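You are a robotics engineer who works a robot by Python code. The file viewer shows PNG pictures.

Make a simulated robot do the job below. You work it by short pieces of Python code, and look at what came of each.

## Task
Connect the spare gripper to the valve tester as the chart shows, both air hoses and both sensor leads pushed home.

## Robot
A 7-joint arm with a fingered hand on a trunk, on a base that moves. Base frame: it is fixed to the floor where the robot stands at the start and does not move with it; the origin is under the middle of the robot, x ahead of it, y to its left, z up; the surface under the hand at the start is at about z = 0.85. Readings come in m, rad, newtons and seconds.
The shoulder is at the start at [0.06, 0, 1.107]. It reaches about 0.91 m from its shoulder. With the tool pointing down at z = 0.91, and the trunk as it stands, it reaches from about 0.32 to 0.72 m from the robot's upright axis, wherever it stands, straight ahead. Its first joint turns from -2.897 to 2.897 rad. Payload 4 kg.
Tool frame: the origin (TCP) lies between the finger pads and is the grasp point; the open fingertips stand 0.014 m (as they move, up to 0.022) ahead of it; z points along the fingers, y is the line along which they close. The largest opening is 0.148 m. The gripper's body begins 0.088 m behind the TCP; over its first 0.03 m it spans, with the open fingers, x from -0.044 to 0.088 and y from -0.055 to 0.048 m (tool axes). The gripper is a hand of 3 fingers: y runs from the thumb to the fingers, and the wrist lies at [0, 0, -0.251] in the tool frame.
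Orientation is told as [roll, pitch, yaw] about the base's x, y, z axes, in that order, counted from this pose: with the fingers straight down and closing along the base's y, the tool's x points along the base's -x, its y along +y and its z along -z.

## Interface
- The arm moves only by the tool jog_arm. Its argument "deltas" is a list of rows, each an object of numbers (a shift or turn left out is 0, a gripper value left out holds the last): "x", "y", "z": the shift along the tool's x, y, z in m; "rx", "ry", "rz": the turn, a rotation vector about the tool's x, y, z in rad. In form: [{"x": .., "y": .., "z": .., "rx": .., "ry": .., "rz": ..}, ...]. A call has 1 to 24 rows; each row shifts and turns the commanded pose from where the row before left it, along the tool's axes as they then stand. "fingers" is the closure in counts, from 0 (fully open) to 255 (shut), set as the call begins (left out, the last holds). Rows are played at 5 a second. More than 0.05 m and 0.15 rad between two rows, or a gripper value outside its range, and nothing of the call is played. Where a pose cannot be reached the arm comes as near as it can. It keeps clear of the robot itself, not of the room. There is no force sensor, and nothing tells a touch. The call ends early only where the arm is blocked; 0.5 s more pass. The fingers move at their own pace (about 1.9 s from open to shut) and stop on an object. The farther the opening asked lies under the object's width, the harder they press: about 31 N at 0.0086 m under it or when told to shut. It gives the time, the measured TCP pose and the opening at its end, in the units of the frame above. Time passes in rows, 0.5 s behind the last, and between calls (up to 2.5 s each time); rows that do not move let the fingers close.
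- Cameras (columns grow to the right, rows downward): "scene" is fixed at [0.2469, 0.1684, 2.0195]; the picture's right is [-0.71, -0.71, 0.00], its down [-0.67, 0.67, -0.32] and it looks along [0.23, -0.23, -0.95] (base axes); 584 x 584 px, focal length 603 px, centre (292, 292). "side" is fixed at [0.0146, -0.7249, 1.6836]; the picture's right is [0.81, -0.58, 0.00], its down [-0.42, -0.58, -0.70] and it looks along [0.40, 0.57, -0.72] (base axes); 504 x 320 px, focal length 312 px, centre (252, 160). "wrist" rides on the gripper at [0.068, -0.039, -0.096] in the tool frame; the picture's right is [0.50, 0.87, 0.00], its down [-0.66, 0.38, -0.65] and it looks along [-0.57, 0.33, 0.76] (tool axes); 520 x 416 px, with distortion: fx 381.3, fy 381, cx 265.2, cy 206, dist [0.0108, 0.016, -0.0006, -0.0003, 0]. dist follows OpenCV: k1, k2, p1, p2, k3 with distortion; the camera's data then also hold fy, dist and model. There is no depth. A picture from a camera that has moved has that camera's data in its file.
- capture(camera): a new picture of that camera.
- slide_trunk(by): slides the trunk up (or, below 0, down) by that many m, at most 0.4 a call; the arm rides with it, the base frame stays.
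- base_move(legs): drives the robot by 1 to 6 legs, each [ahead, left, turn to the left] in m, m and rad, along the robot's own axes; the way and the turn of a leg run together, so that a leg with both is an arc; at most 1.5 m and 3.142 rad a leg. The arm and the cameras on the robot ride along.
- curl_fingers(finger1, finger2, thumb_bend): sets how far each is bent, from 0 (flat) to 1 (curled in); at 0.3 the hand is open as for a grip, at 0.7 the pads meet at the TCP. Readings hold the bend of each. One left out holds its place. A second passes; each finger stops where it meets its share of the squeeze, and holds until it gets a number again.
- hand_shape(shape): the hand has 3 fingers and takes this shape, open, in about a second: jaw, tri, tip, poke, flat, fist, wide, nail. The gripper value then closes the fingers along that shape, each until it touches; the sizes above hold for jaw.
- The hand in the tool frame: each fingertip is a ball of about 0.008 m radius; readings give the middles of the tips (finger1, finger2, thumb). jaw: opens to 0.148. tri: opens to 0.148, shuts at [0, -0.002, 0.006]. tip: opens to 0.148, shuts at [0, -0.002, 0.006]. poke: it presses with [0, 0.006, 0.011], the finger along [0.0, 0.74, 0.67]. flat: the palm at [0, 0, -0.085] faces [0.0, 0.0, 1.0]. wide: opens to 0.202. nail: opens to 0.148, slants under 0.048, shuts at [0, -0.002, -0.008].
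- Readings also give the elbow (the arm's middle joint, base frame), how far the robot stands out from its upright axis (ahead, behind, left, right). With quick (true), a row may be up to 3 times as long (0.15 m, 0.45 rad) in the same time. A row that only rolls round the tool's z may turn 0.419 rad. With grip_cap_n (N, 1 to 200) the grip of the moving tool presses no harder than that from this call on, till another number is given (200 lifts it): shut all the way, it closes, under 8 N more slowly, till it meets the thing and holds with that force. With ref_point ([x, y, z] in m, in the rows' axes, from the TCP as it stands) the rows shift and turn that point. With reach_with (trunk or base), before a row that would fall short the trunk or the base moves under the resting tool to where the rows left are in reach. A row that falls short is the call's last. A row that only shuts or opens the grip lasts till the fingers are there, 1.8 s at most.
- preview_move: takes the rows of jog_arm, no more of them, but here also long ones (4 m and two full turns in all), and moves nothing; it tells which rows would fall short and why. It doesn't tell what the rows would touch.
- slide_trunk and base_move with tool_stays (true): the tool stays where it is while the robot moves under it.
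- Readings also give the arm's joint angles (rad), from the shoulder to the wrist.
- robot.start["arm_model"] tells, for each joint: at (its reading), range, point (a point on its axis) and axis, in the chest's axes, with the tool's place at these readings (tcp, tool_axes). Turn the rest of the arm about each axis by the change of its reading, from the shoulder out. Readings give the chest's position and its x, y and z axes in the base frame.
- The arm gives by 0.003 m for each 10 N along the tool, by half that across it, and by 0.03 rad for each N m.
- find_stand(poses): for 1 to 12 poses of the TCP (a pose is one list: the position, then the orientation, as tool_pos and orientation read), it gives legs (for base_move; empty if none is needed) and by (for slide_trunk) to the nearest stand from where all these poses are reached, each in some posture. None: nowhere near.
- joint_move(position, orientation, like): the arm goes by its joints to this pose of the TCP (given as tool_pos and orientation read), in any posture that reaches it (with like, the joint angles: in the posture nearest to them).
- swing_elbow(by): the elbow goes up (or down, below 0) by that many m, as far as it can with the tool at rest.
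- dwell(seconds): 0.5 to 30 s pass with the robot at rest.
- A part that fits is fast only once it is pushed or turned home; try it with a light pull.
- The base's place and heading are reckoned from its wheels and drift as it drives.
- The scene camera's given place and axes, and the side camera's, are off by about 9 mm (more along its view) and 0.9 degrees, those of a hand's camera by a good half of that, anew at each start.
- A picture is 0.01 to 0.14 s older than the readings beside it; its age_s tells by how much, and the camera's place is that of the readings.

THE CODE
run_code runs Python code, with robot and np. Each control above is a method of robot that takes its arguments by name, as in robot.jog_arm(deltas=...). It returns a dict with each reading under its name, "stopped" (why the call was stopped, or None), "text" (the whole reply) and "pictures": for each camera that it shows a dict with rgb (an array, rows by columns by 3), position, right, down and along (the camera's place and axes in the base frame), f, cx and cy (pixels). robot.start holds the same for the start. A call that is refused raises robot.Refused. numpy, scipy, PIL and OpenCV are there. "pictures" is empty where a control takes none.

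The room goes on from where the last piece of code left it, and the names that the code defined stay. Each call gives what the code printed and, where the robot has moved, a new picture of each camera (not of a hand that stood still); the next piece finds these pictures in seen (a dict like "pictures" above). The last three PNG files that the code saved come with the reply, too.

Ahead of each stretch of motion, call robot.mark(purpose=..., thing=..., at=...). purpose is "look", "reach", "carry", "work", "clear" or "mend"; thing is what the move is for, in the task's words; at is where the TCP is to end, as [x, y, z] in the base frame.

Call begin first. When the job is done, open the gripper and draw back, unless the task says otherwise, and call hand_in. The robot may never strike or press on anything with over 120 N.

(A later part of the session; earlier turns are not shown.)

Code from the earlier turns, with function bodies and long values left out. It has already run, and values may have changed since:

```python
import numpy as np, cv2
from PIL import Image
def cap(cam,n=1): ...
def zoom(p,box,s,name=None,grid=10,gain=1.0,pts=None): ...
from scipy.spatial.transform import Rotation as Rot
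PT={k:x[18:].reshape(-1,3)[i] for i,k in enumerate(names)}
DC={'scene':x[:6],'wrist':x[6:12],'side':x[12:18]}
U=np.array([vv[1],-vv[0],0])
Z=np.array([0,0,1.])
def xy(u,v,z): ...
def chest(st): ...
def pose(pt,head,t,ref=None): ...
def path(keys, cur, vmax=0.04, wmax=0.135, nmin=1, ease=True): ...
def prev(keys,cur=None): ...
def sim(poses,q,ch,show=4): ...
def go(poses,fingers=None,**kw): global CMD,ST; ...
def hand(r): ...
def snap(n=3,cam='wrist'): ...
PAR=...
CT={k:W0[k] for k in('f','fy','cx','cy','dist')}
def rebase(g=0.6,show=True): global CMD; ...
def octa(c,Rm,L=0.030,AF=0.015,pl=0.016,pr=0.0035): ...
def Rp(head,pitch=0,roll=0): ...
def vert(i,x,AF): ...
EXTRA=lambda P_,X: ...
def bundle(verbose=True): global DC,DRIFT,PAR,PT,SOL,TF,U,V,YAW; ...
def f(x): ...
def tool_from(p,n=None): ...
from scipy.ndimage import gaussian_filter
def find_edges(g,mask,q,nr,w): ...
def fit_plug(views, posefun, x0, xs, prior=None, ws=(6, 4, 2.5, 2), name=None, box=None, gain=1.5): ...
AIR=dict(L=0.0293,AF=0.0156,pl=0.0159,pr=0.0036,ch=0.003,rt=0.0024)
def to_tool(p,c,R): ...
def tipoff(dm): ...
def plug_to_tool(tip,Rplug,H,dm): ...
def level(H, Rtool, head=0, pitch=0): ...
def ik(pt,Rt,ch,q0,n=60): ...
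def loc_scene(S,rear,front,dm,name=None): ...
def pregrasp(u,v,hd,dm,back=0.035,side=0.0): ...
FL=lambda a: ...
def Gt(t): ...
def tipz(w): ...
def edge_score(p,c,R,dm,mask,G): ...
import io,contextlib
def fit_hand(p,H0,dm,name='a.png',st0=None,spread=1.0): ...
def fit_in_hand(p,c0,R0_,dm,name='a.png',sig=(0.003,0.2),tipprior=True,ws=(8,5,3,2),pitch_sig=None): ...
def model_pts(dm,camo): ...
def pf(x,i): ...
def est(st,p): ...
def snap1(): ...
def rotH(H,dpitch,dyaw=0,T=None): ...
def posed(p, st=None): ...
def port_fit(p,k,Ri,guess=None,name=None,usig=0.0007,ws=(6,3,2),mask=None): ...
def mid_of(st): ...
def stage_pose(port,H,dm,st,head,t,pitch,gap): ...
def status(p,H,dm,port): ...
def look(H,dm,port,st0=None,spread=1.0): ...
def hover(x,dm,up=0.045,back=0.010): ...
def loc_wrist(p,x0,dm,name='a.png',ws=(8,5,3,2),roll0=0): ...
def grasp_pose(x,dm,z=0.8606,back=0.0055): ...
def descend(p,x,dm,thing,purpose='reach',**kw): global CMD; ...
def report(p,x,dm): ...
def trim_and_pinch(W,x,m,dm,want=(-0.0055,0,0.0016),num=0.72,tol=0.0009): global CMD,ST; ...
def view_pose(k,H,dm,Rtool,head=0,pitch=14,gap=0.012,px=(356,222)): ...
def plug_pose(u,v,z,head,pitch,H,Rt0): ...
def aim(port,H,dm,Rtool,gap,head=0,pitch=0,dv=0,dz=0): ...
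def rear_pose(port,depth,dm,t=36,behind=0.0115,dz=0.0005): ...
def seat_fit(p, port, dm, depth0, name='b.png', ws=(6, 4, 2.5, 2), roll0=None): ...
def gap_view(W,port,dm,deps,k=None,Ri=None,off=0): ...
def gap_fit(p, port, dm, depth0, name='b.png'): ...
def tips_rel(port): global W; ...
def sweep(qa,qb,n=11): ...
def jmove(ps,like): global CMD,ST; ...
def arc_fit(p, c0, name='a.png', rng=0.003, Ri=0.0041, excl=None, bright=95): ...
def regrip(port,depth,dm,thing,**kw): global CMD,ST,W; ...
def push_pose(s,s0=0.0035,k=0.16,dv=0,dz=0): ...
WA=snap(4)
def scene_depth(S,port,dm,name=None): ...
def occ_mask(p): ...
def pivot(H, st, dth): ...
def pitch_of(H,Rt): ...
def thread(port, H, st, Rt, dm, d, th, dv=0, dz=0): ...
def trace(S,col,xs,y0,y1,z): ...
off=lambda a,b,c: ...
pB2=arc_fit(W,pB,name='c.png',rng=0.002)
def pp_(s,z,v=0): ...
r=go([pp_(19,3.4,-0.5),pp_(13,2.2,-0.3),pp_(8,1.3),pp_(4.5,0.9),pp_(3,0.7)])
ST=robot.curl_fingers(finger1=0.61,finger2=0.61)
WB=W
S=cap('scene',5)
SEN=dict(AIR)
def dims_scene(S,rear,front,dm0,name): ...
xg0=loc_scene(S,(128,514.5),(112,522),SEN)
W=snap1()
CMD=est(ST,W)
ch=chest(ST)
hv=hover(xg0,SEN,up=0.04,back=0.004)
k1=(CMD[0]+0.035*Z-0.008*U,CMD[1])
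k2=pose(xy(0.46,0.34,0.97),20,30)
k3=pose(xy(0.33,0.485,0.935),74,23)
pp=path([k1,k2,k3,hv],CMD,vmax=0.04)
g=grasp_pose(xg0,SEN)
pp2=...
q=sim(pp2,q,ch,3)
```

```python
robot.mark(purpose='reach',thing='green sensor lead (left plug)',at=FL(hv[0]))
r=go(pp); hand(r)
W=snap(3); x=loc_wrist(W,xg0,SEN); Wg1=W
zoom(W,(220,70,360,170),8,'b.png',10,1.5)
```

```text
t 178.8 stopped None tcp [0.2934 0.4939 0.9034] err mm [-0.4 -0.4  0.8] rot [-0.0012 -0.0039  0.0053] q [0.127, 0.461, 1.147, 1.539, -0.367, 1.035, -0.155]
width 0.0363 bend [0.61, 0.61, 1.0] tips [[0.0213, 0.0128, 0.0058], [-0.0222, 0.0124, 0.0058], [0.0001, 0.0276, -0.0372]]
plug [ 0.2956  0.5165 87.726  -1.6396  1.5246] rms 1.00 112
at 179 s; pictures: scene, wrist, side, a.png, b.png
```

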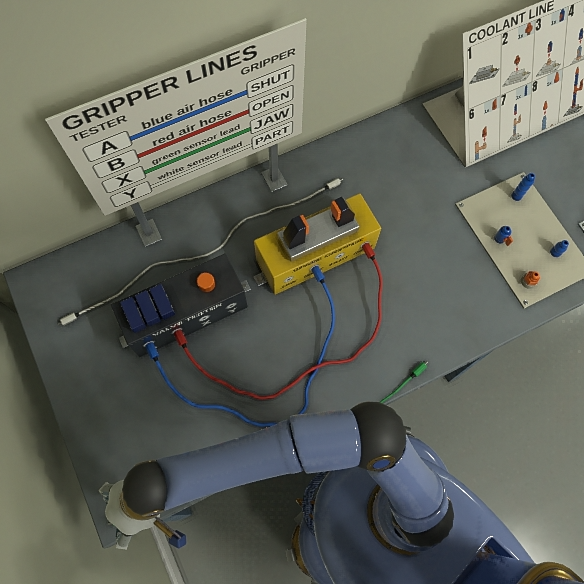

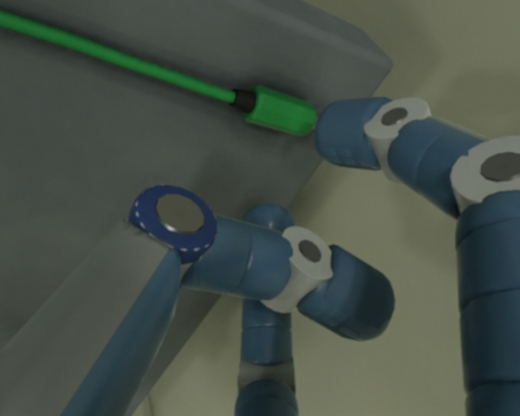

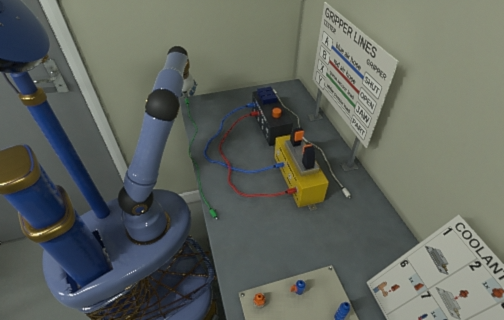

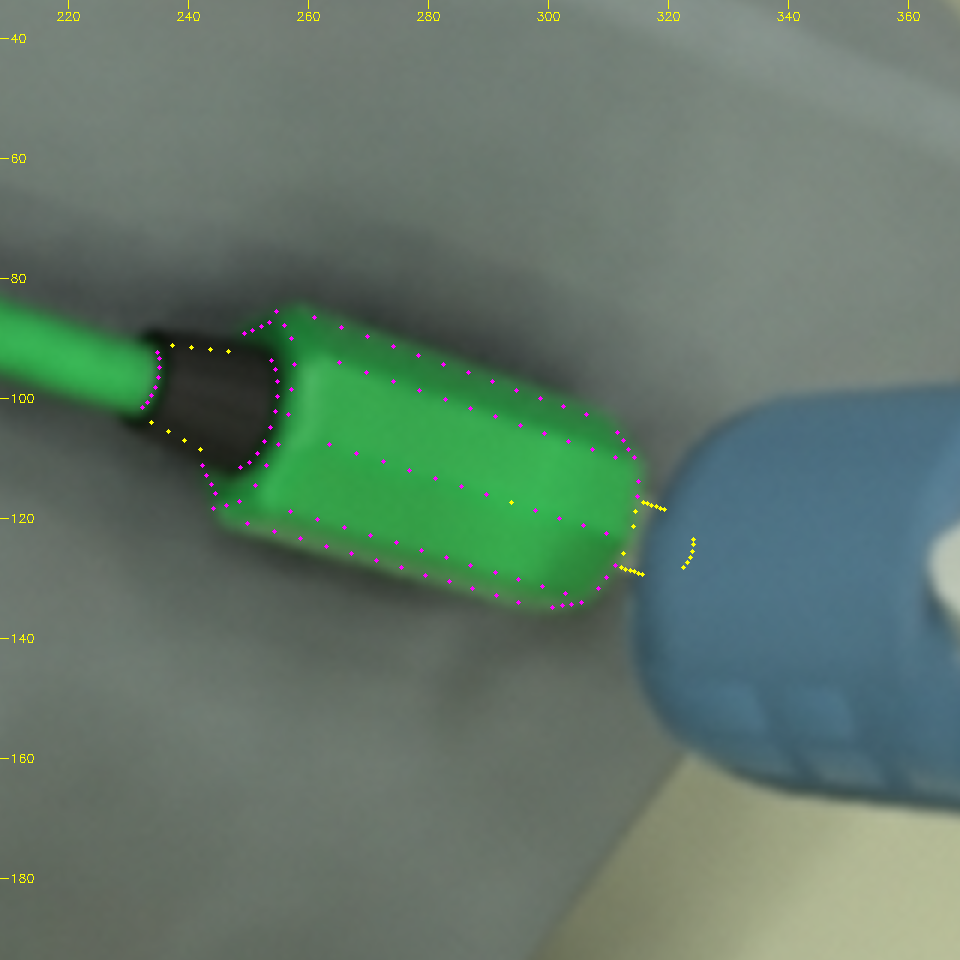

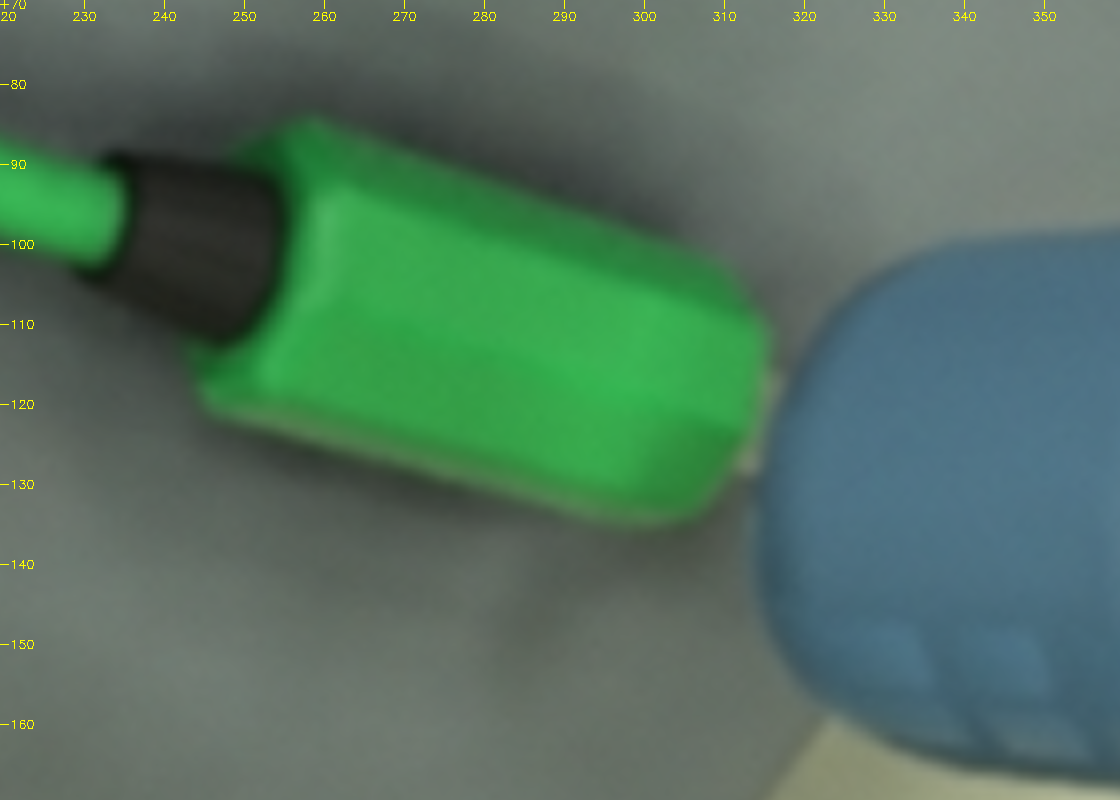

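```python
def dims_wrist(Ws,x0,dm0,keys,sig,name='a.png',ws=(3,2.5,2,2)):
    # several hand pictures of one lying plug; each picture gets its own small pose error
    nk=len(keys)
    def pf(x,i):
        dm=dict(dm0); dm.update({k:x[4+j] for j,k in enumerate(keys)}); e=x[4+nk+3*i:7+nk+3*i]
        return xy(x[0],x[1],PAR['zt']+dm['AF']/2)+e,Rp(x[2],0,x[3]),dm
    v0=np.array([dm0[k] for k in keys])
    pri=lambda x:list((x[4:4+nk]-v0)/np.array(sig))+list(np.tile(x[4+nk:]/0.0007/2,4))+[x[3]/5]
    x,sd,rms,n=fit_plug([(p,posed(p),DC['wrist'],occ_mask(p)) for p in Ws],pf,list(x0[:3])+[0]+list(v0)+[0]*3*len(Ws),[1e-3,1e-3,1,1]+[1e-3]*(nk+3*len(Ws)),prior=pri,ws=ws,name=name,box=60)
    print(x[:4],{k:(round(x[4+j]*1e3,2),round(sd[4+j]*1e3,2)) for j,k in enumerate(keys)},np.round(x[4+nk:]*1e3,1),'rms %.2f'%rms,n); return x,pf(x,0)[2]
SEN.update(br=AIR['br'],b2=AIR['b2'],AF=0.014,AFr=0.0122)
x,dm1=dims_wrist([Wg1],x,SEN,['L','AF','AFr','cr'],[0.001,0.001,0.001,0.0005]); SEN=dm1
g=descend(W,x,SEN,'green sensor lead (left plug)',back=0.0036,z=0.8604)
W=snap(3); Wg2=W; x2=loc_wrist(W,x,SEN,ws=(5,3,2),name='b.png'); m=report(W,x2,SEN)
zoom(W,(240,130,380,220),8,'c.png',10,1.5)
```

```text
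[ 0.2953  0.5155 87.3572  0.509 ] {'L': (np.float64(29.53), np.float64(0.24)), 'AF': (np.float64(13.95), np.float64(0.11)), 'AFr': (np.float64(11.56), np.float64(0.33)), 'cr': (np.float64(2.19), np.float64(0.2))} [-0.  -0.   0.2] rms 0.52 134
t 180.3 stopped None tcp [0.293  0.5015 0.8626] err mm [-1.6  0.7  0.2] rot [-0.0011 -0.0019 -0.006 ] q [0.093, 0.497, 1.103, 1.611, -0.407, 0.937, -0.133]
width 0.0363 bend [0.61, 0.61, 0.99] tips [[0.0213, 0.0128, 0.0058], [-0.0222, 0.0124, 0.0058], [0.0001, 0.0276, -0.0372]]
plug [ 0.2953  0.5156 87.3732  1.3386 -0.0096] rms 0.66 115
finger1, finger2 in plug frame mm [[-1.3, 23.0, 4.6], [-1.9, -20.5, 4.5]] pinch [-4.4  1.7  3.2] z 0.8614
at 180 s; pictures: scene, wrist, side, a.png, b.png, c.png
```

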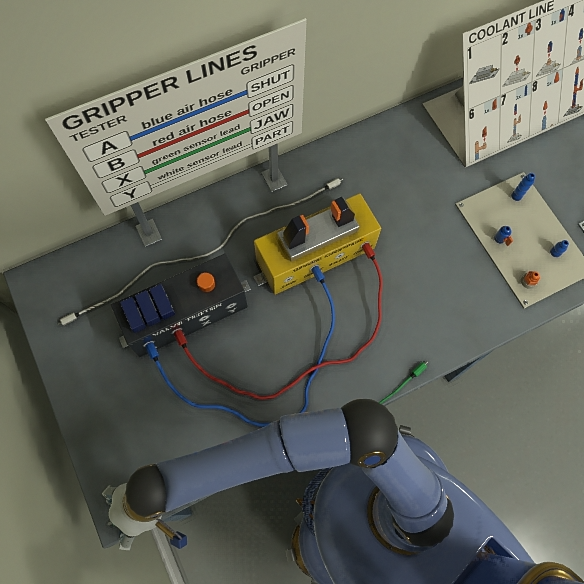

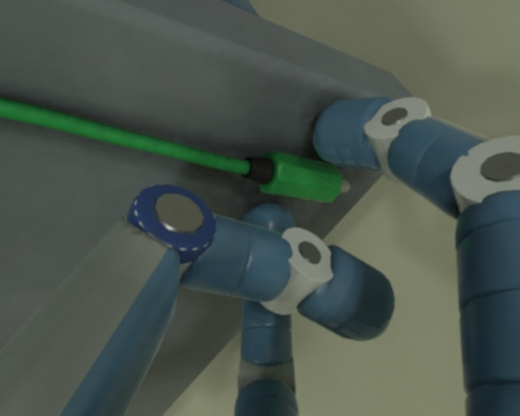

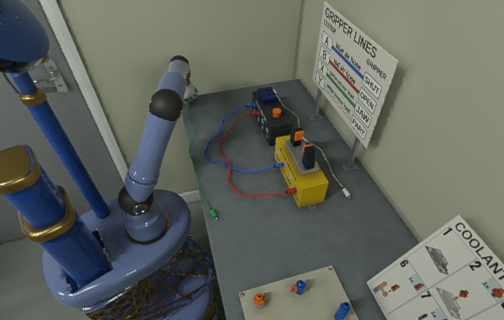

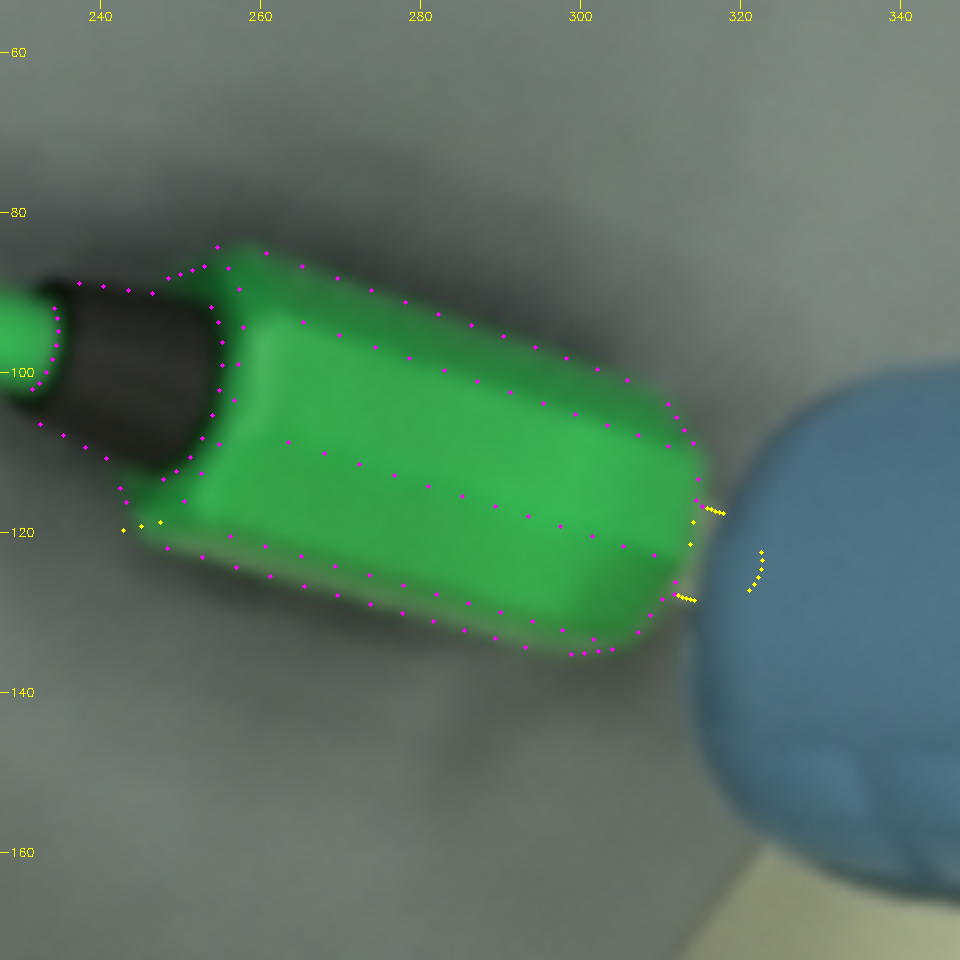

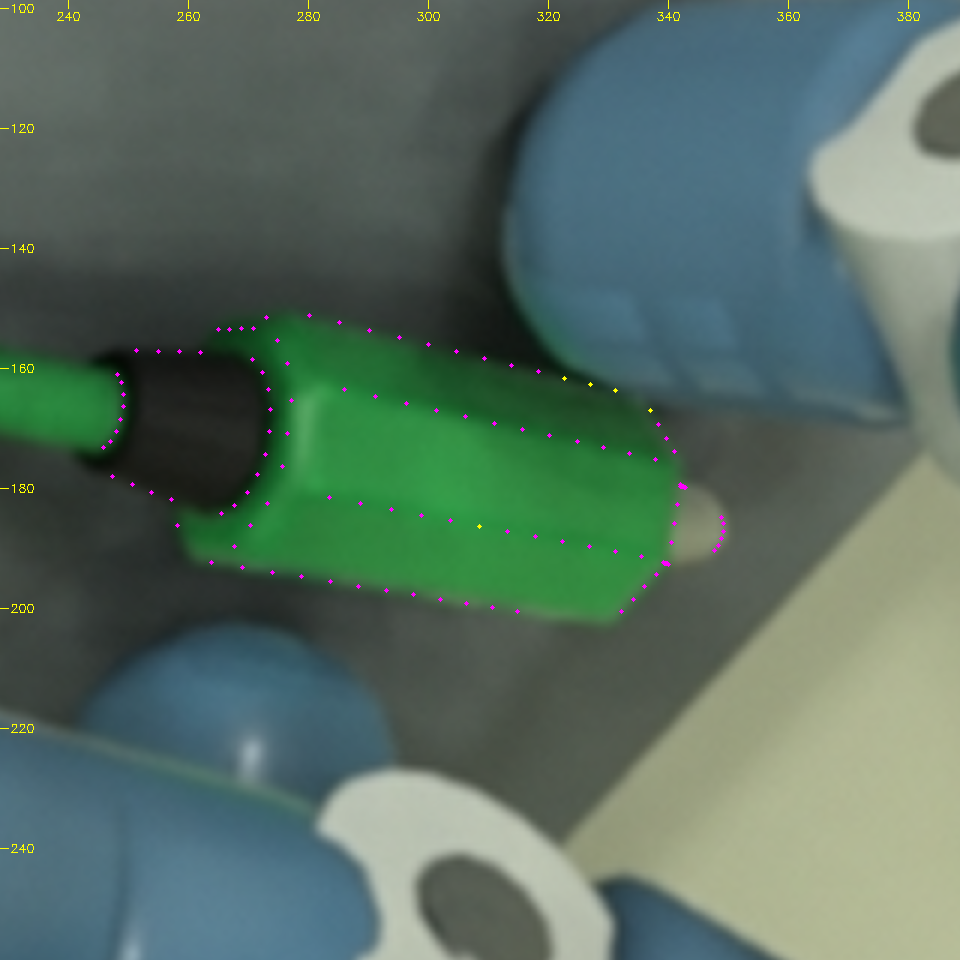

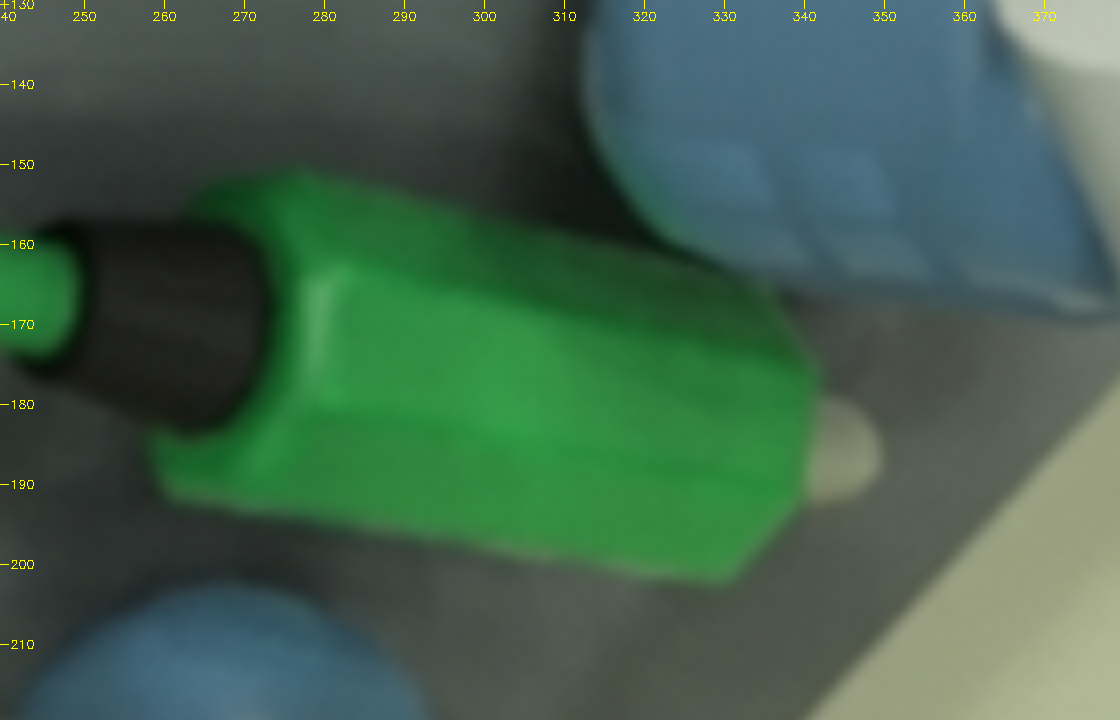

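```python
x3,dm2=dims_wrist([Wg1,Wg2],x2,SEN,['L','AF','AFr','cr','pl','br','b2'],[0.001,0.001,0.001,0.0005,0.001,0.0004,0.0004],name='b.png'); SEN=dm2
m=report(W,x3,SEN)
W,H=trim_and_pinch(W,x3,m,SEN,want=(-0.0036,0.0002,0.0022))
status(W,H,SEN,PT['X'])
```

```text
[ 0.2954  0.5156 87.3707  0.4789] {'L': (np.float64(29.62), np.float64(0.19)), 'AF': (np.float64(13.83), np.float64(0.09)), 'AFr': (np.float64(11.85), np.float64(0.25)), 'cr': (np.float64(2.28), np.float64(0.14)), 'pl': (np.float64(10.22), np.float64(0.23)), 'br': (np.float64(4.73), np.float64(0.11)), 'b2': (np.float64(3.26), np.float64(0.11))} [-0.2 -0.1  0.3  0.2  0.1 -0.1] rms 0.57 264
finger1, finger2 in plug frame mm [[-1.3, 23.1, 4.6], [-1.9, -20.4, 4.6]] pinch [-4.4  1.8  3.3] z 0.8614
t 180.7 stopped None tcp [0.2941 0.5016 0.8602] err mm [-0.3  0.6 -2.1] rot [-0.0017  0.0017  0.0009] q [0.089, 0.503, 1.1, 1.607, -0.41, 0.937, -0.134]
width 0.038 bend [0.66, 0.66, 1.0] tips [[0.0131, 0.006, 0.0078], [-0.0119, 0.0052, 0.0088], [0.0001, 0.0276, -0.0372]]
scores [np.float64(2.61), np.float64(2.61), np.float64(2.6), np.float64(2.6), np.float64(2.6), np.float64(2.6)]
rms 0.66 88 world centre [0.2957 0.5131 0.8576] head 85.1 pitch -0.2 tips in plug frame mm [[-3.7, 12.9, 1.9], [-3.2, -12.1, 2.1]] pin tip in tool mm [-0.6 31.1 21.1]
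tip distance 0.025032778511383833
tip - port mm (u,v,z) [-264.7  311.8  -47.1] plug head 85.1 pitch -0.1 hand head 87.1 tilt 22.4
at 182 s; pictures: scene, wrist, side, b.png, a.png
```

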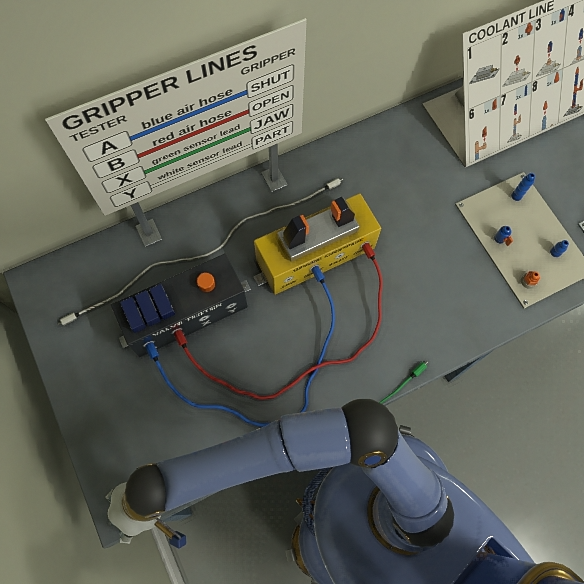

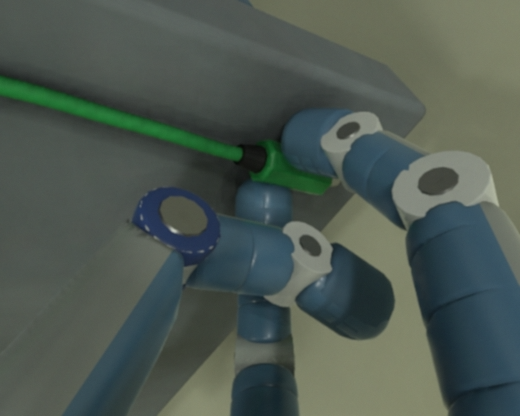

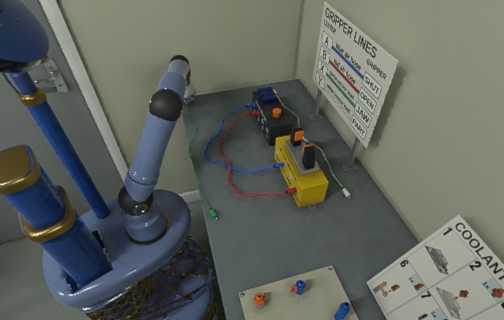

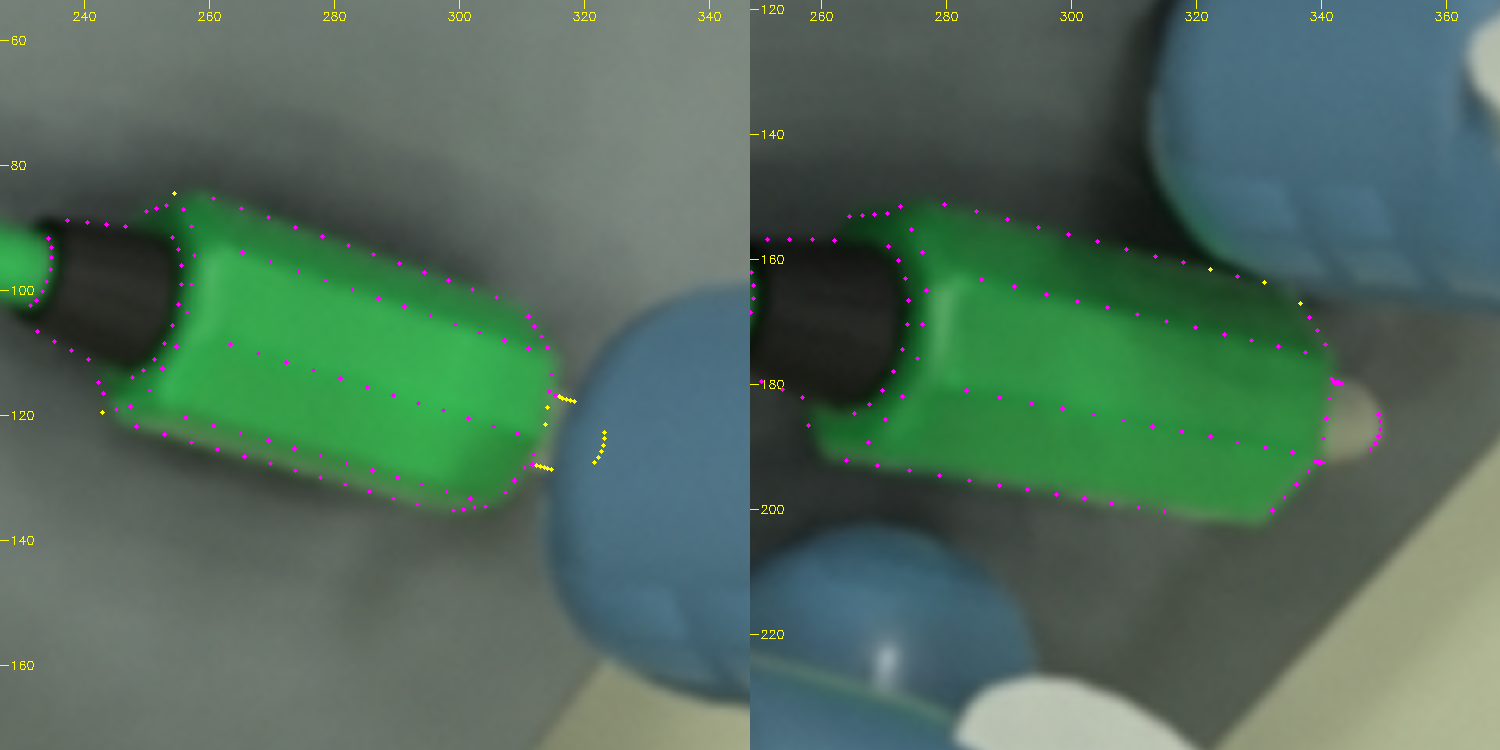

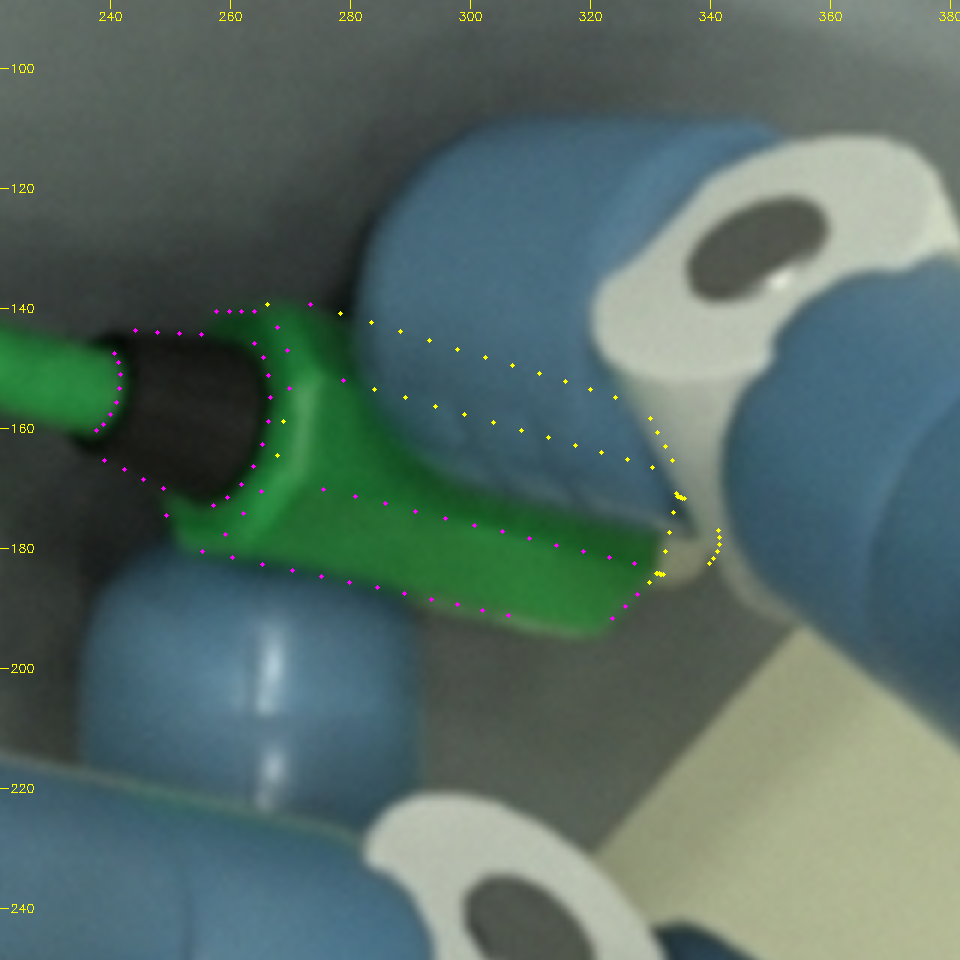

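```python
W=snap1(); CMD=est(ST,W); Rt0=CMD[1]; st0=ST; pX=PT['X']+0.0008*Z
kX=aim(pX,H,SEN,Rt0,0.008,head=0,pitch=5,dz=0.0)
keys=[plug_pose(0.300,0.510,0.875,84,6,H,Rt0),plug_pose(0.375,0.488,0.915,62,16,H,Rt0),plug_pose(0.465,0.400,0.945,34,21,H,Rt0),plug_pose(0.500,0.275,0.945,10,18,H,Rt0),plug_pose(0.510,0.231,0.918,1,10,H,Rt0),kX]
pp=path(keys,CMD,vmax=0.022,wmax=0.1); print(len(pp),prev(pp)[:30])
robot.mark(purpose='carry',thing='green sensor lead to tester port X',at=FL(kX[0]))
r=go(pp); hand(r)
W,H=look(H,SEN,pX,st0,spread=1.8)
```

```text
20 every row is in reach
fingerti
t 186.4 stopped None tcp [0.5188 0.224  0.907 ] err mm [ 2.6 -2.5 -3.3] rot [-0.0059  0.0066  0.0035] q [0.459, 0.182, 0.754, 1.714, -0.473, 0.937, 0.768]
width 0.0396 bend [0.67, 0.67, 1.0] tips [[0.0124, 0.0035, 0.007], [-0.0116, 0.0035, 0.0077], [0.0001, 0.0276, -0.0372]]
scores [np.float64(3.02), np.float64(3.0), np.float64(2.99), np.float64(2.98), np.float64(2.98), np.float64(2.76)]
rms 0.77 80 world centre [0.5285 0.2261 0.8989] head 7.8 pitch 5.6 tips in plug frame mm [[-2.7, 11.7, 5.3], [-4.9, -12.1, 2.5]] pin tip in tool mm [ 3.1 28.8 21.4]
tip - port mm (u,v,z) [-7.8  2.  -4.8] plug head 7.8 pitch 5.6 hand head 2.3 tilt 27.1
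at 186 s; pictures: scene, wrist, side, b.png, a.png
```

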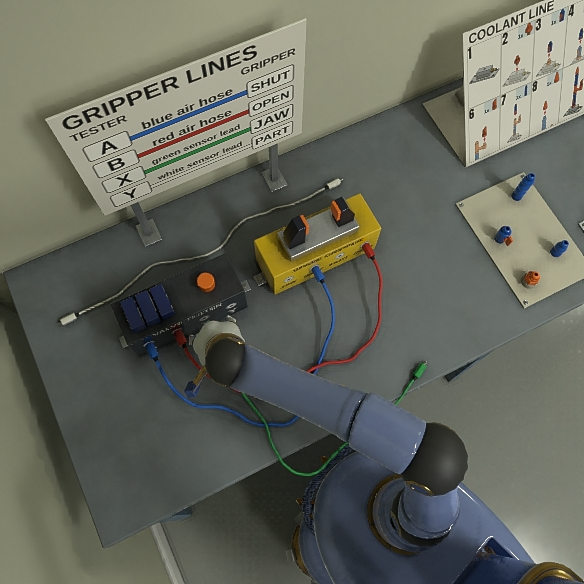

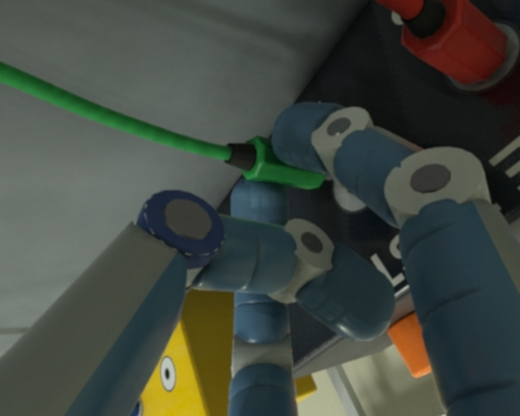

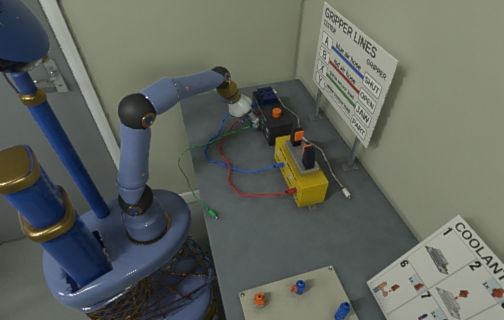

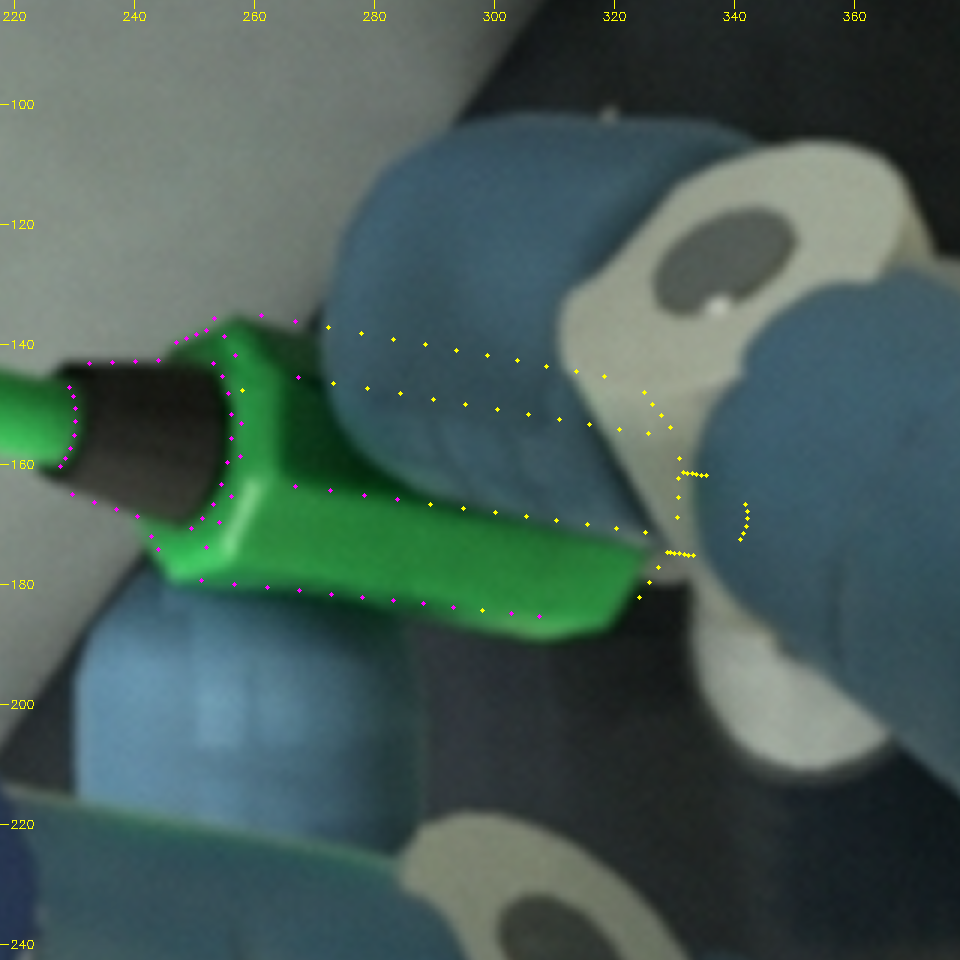

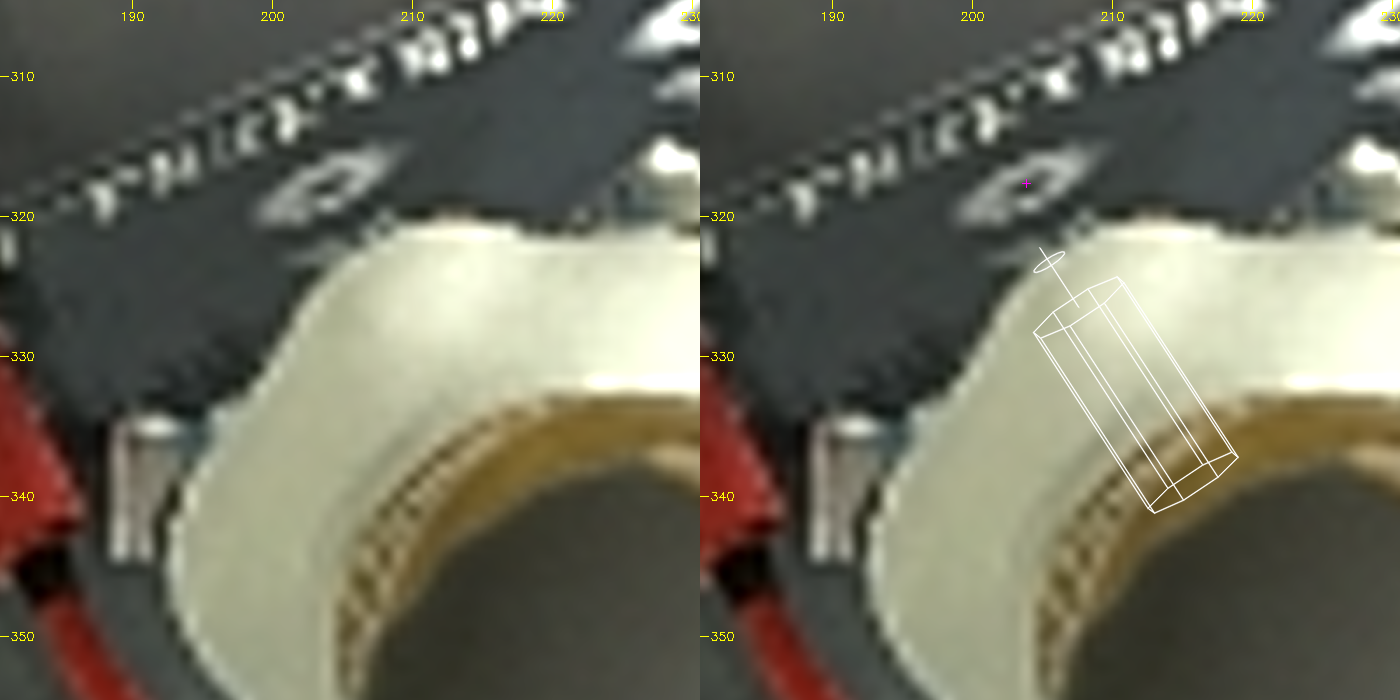

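```python
def fit_hand2(p,H0,dm,name='b.png',rolls=(-20,-10,0,10,20),st0=None,yaws=(0,)):
    mask=occ_mask(p); g=gaussian_filter(p['rgbf'],(0.7,0.7,0)); G=(np.gradient(g,axis=1),np.gradient(g,axis=0)); out=[]
    for ro in rolls:
      for ya in yaws:
        Hh=(H0[0],H0[1]@Rot.from_euler('xz',[ro,ya],degrees=True).as_matrix())
        with contextlib.redirect_stdout(io.StringIO()): c,R=fit_hand(p,Hh,dm,name=None,st0=st0)
        out.append((edge_score(p,c,R,dm,mask,G),c,R))
    out.sort(key=lambda a:-a[0]); print('scores',[round(float(o[0]),2) for o in out])
    return fit_in_hand(p,out[0][1],out[0][2],dm,name=name,ws=(2,2))
W=snap(3); Hbad=H; H=fit_hand2(W,Hbad,SEN,yaws=(-6,-3)); status(W,H,SEN,pX)
pX2=arc_fit(W,pX,name='c.png',Ri=0.0029); status(W,H,SEN,pX2)
zoom(W,(215,120,375,220),7,'a.png',10,1.7)
```

```text
scores [3.05, 3.05, 3.04, 3.04, 3.0, 3.0, 3.0, 3.0, 3.0, 3.0]
rms 0.80 80 world centre [0.5284 0.2261 0.8991] head 7.7 pitch 5.9 tips in plug frame mm [[-2.7, 11.6, 5.3], [-4.8, -12.1, 2.2]] pin tip in tool mm [ 3.1 28.9 21.2]
tip - port mm (u,v,z) [-7.8  2.  -4.5] plug head 7.8 pitch 5.9 hand head 2.3 tilt 27.1
ring [0.5615 0.2264 0.906 ] shift mm [-0.6 -0. ] sd [0.04 0.05] n 47 med 0.24
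tip - port mm (u,v,z) [-7.8  2.6 -4.5] plug head 7.8 pitch 5.9 hand head 2.3 tilt 27.1
at 186 s; pictures: b.png, c.png, a.png
```

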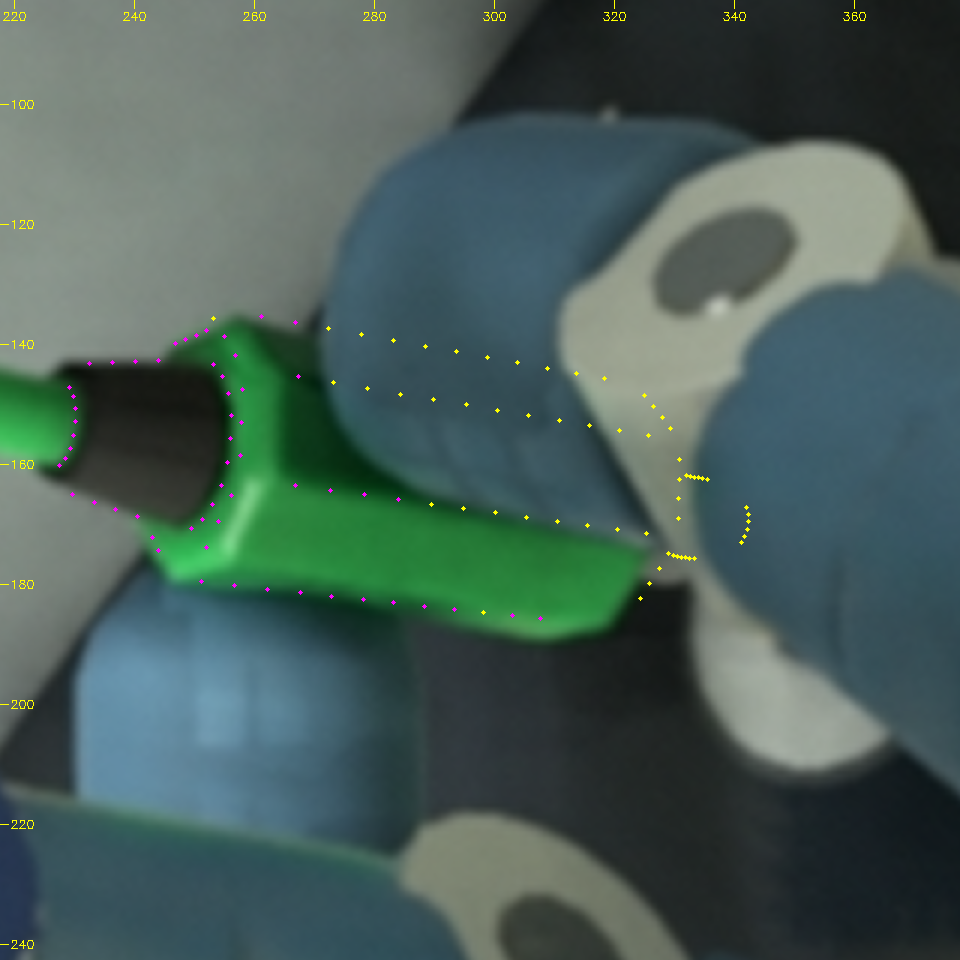

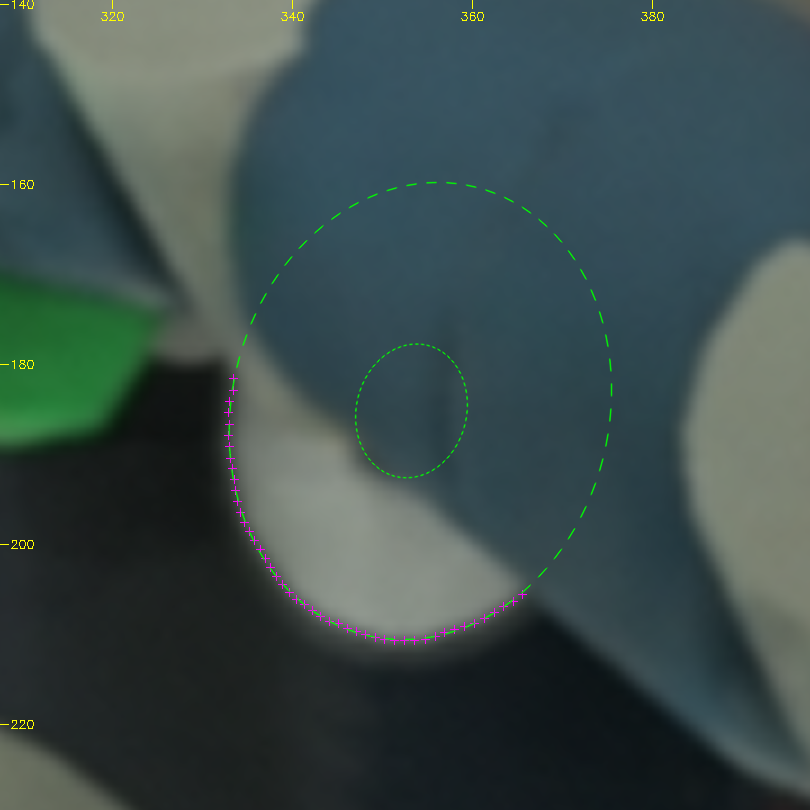

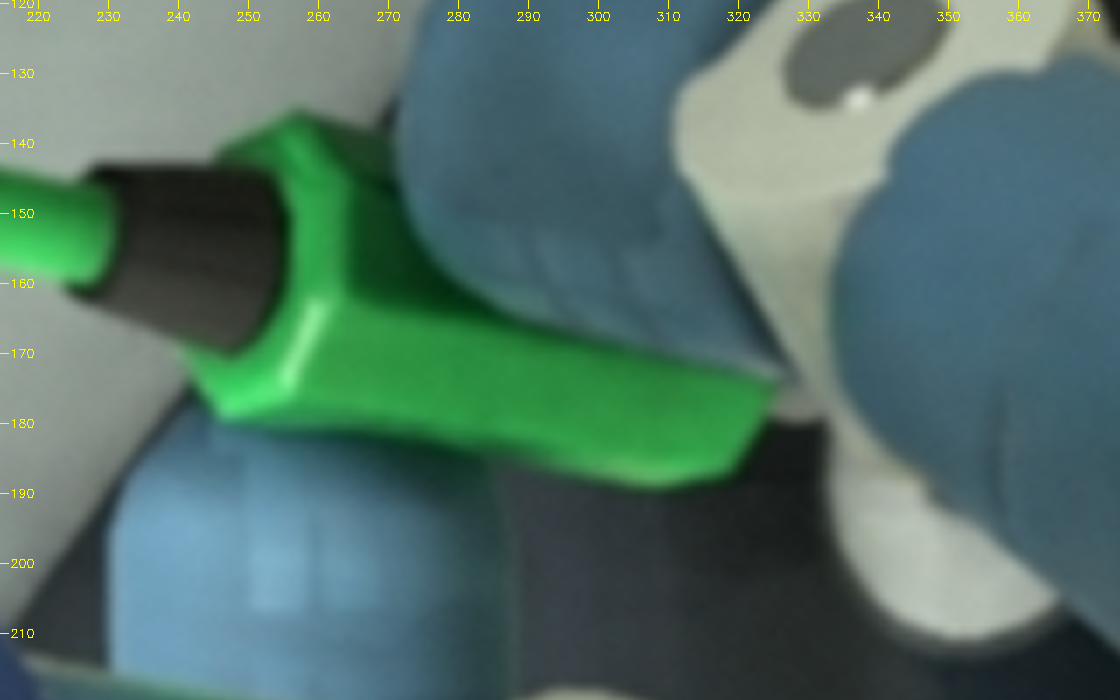

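```python
model_pts0=model_pts if 'model_pts0' not in globals() else model_pts0
def model_pts(dm,camo):
    P_,T_,K=model_pts0(dm,camo)
    if 'sw' in dm:
        L=dm['L']; xs=[-L/2,-L/2+0.002,dm['xw'],dm['xb'],L/2]; s=np.interp(P_[:,0],xs,[dm['sr'],dm['sr'],dm['sw'],dm['sb'],dm['sf']]); sz=np.interp(P_[:,0],xs,[1,1,dm['zw'],1,dm['zf']]); b=np.isin(K,(0,1,2,7))
        P_=P_.copy(); P_[b,1]*=s[b]; P_[b,2]*=sz[b]
    return P_,T_,K
SEN2=dict(SEN); SEN2.update(xw=-0.001,xb=0.009,sr=1.0,sw=0.92,sb=1.0,sf=0.85,zw=1.0,zf=1.0)
Wg3=W
keys=['L','AF','AFr','pl','xw','xb','sr','sw','sb','sf','zw','zf']; sig=np.array([0.001,0.001,0.001,0.0005,0.003,0.002,0.1,0.1,0.1,0.15,0.05,0.1]); v0=np.array([SEN2[k] for k in keys]); nk=len(keys)
T=np.array(Wg3['st']['fingertips']); mid=(T[0]+T[1])/2
Hs=(H[0],H[1]@Rot.from_euler('zy',[-4,0],degrees=True).as_matrix())
def pf(x,i):
    dm=dict(SEN2); dm.update({k:x[4+j] for j,k in enumerate(keys)})
    if i<2: return xy(x[0],x[1],PAR['zt']+dm['AF']/2)+x[4+nk+3*i:7+nk+3*i],Rp(x[2],0,x[3]),dm
    e=x[-6:]; return Hs[0]+e[:3],Hs[1]@Rot.from_rotvec(e[3:]).as_matrix(),dm
def pri(x):
    c,R,_=pf(x,2); return list((x[4:4+nk]-v0)/sig)+list(np.tile(x[4+nk:10+nk]/0.0014,4))+[x[3]/5]+[(c+R[:,0]*((mid-c)@R[:,0])-mid)[0]/0.0008]*8
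views=[(p,posed(p),DC['wrist'],occ_mask(p)) for p in (Wg1,Wg2)]+[(Wg3,CT,DC['wrist'],occ_mask(Wg3))]
xx,sd,rms,n=fit_plug(views,pf,list(x3[:3])+[0]+list(v0)+[0]*12,[1e-3,1e-3,1,1]+list(sig)+[1e-3]*9+[.03]*3,prior=pri,ws=(5,4,3,2.5,2,2),name='a.png',box=56)
print({k:(round(xx[4+j],4),round(sd[4+j],4)) for j,k in enumerate(keys)},rms,n)
c,R,SEN3=pf(xx,2); H3=fit_in_hand(Wg3,c,R,SEN3,name='b.png',ws=(2,2)); status(W,H3,SEN3,pX2)
```

```text
{'L': (np.float64(0.0295), np.float64(0.0003)), 'AF': (np.float64(0.014), np.float64(0.0002)), 'AFr': (np.float64(0.0119), np.float64(0.0003)), 'pl': (np.float64(0.0104), np.float64(0.0003)), 'xw': (np.float64(-0.0005), np.float64(0.003)), 'xb': (np.float64(0.0091), np.float64(0.0018)), 'sr': (np.float64(0.9701), np.float64(0.0224)), 'sw': (np.float64(0.974), np.float64(0.0245)), 'sb': (np.float64(0.9978), np.float64(0.026)), 'sf': (np.float64(0.9715), np.float64(0.0263)), 'zw': (np.float64(1.0067), np.float64(0.0304)), 'zf': (np.float64(1.0314), np.float64(0.0341))} 0.6573382074936441 344
rms 0.81 86 world centre [0.5277 0.2259 0.8996] head 4.4 pitch 5.0 tips in plug frame mm [[-2.7, 11.6, 5.0], [-3.4, -12.1, 1.3]] pin tip in tool mm [ 1.4 28.4 20.8]
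tip - port mm (u,v,z) [-8.4  0.9 -4.3] plug head 4.4 pitch 5.0 hand head 2.3 tilt 27.1
at 186 s; pictures: a.png, b.png
```

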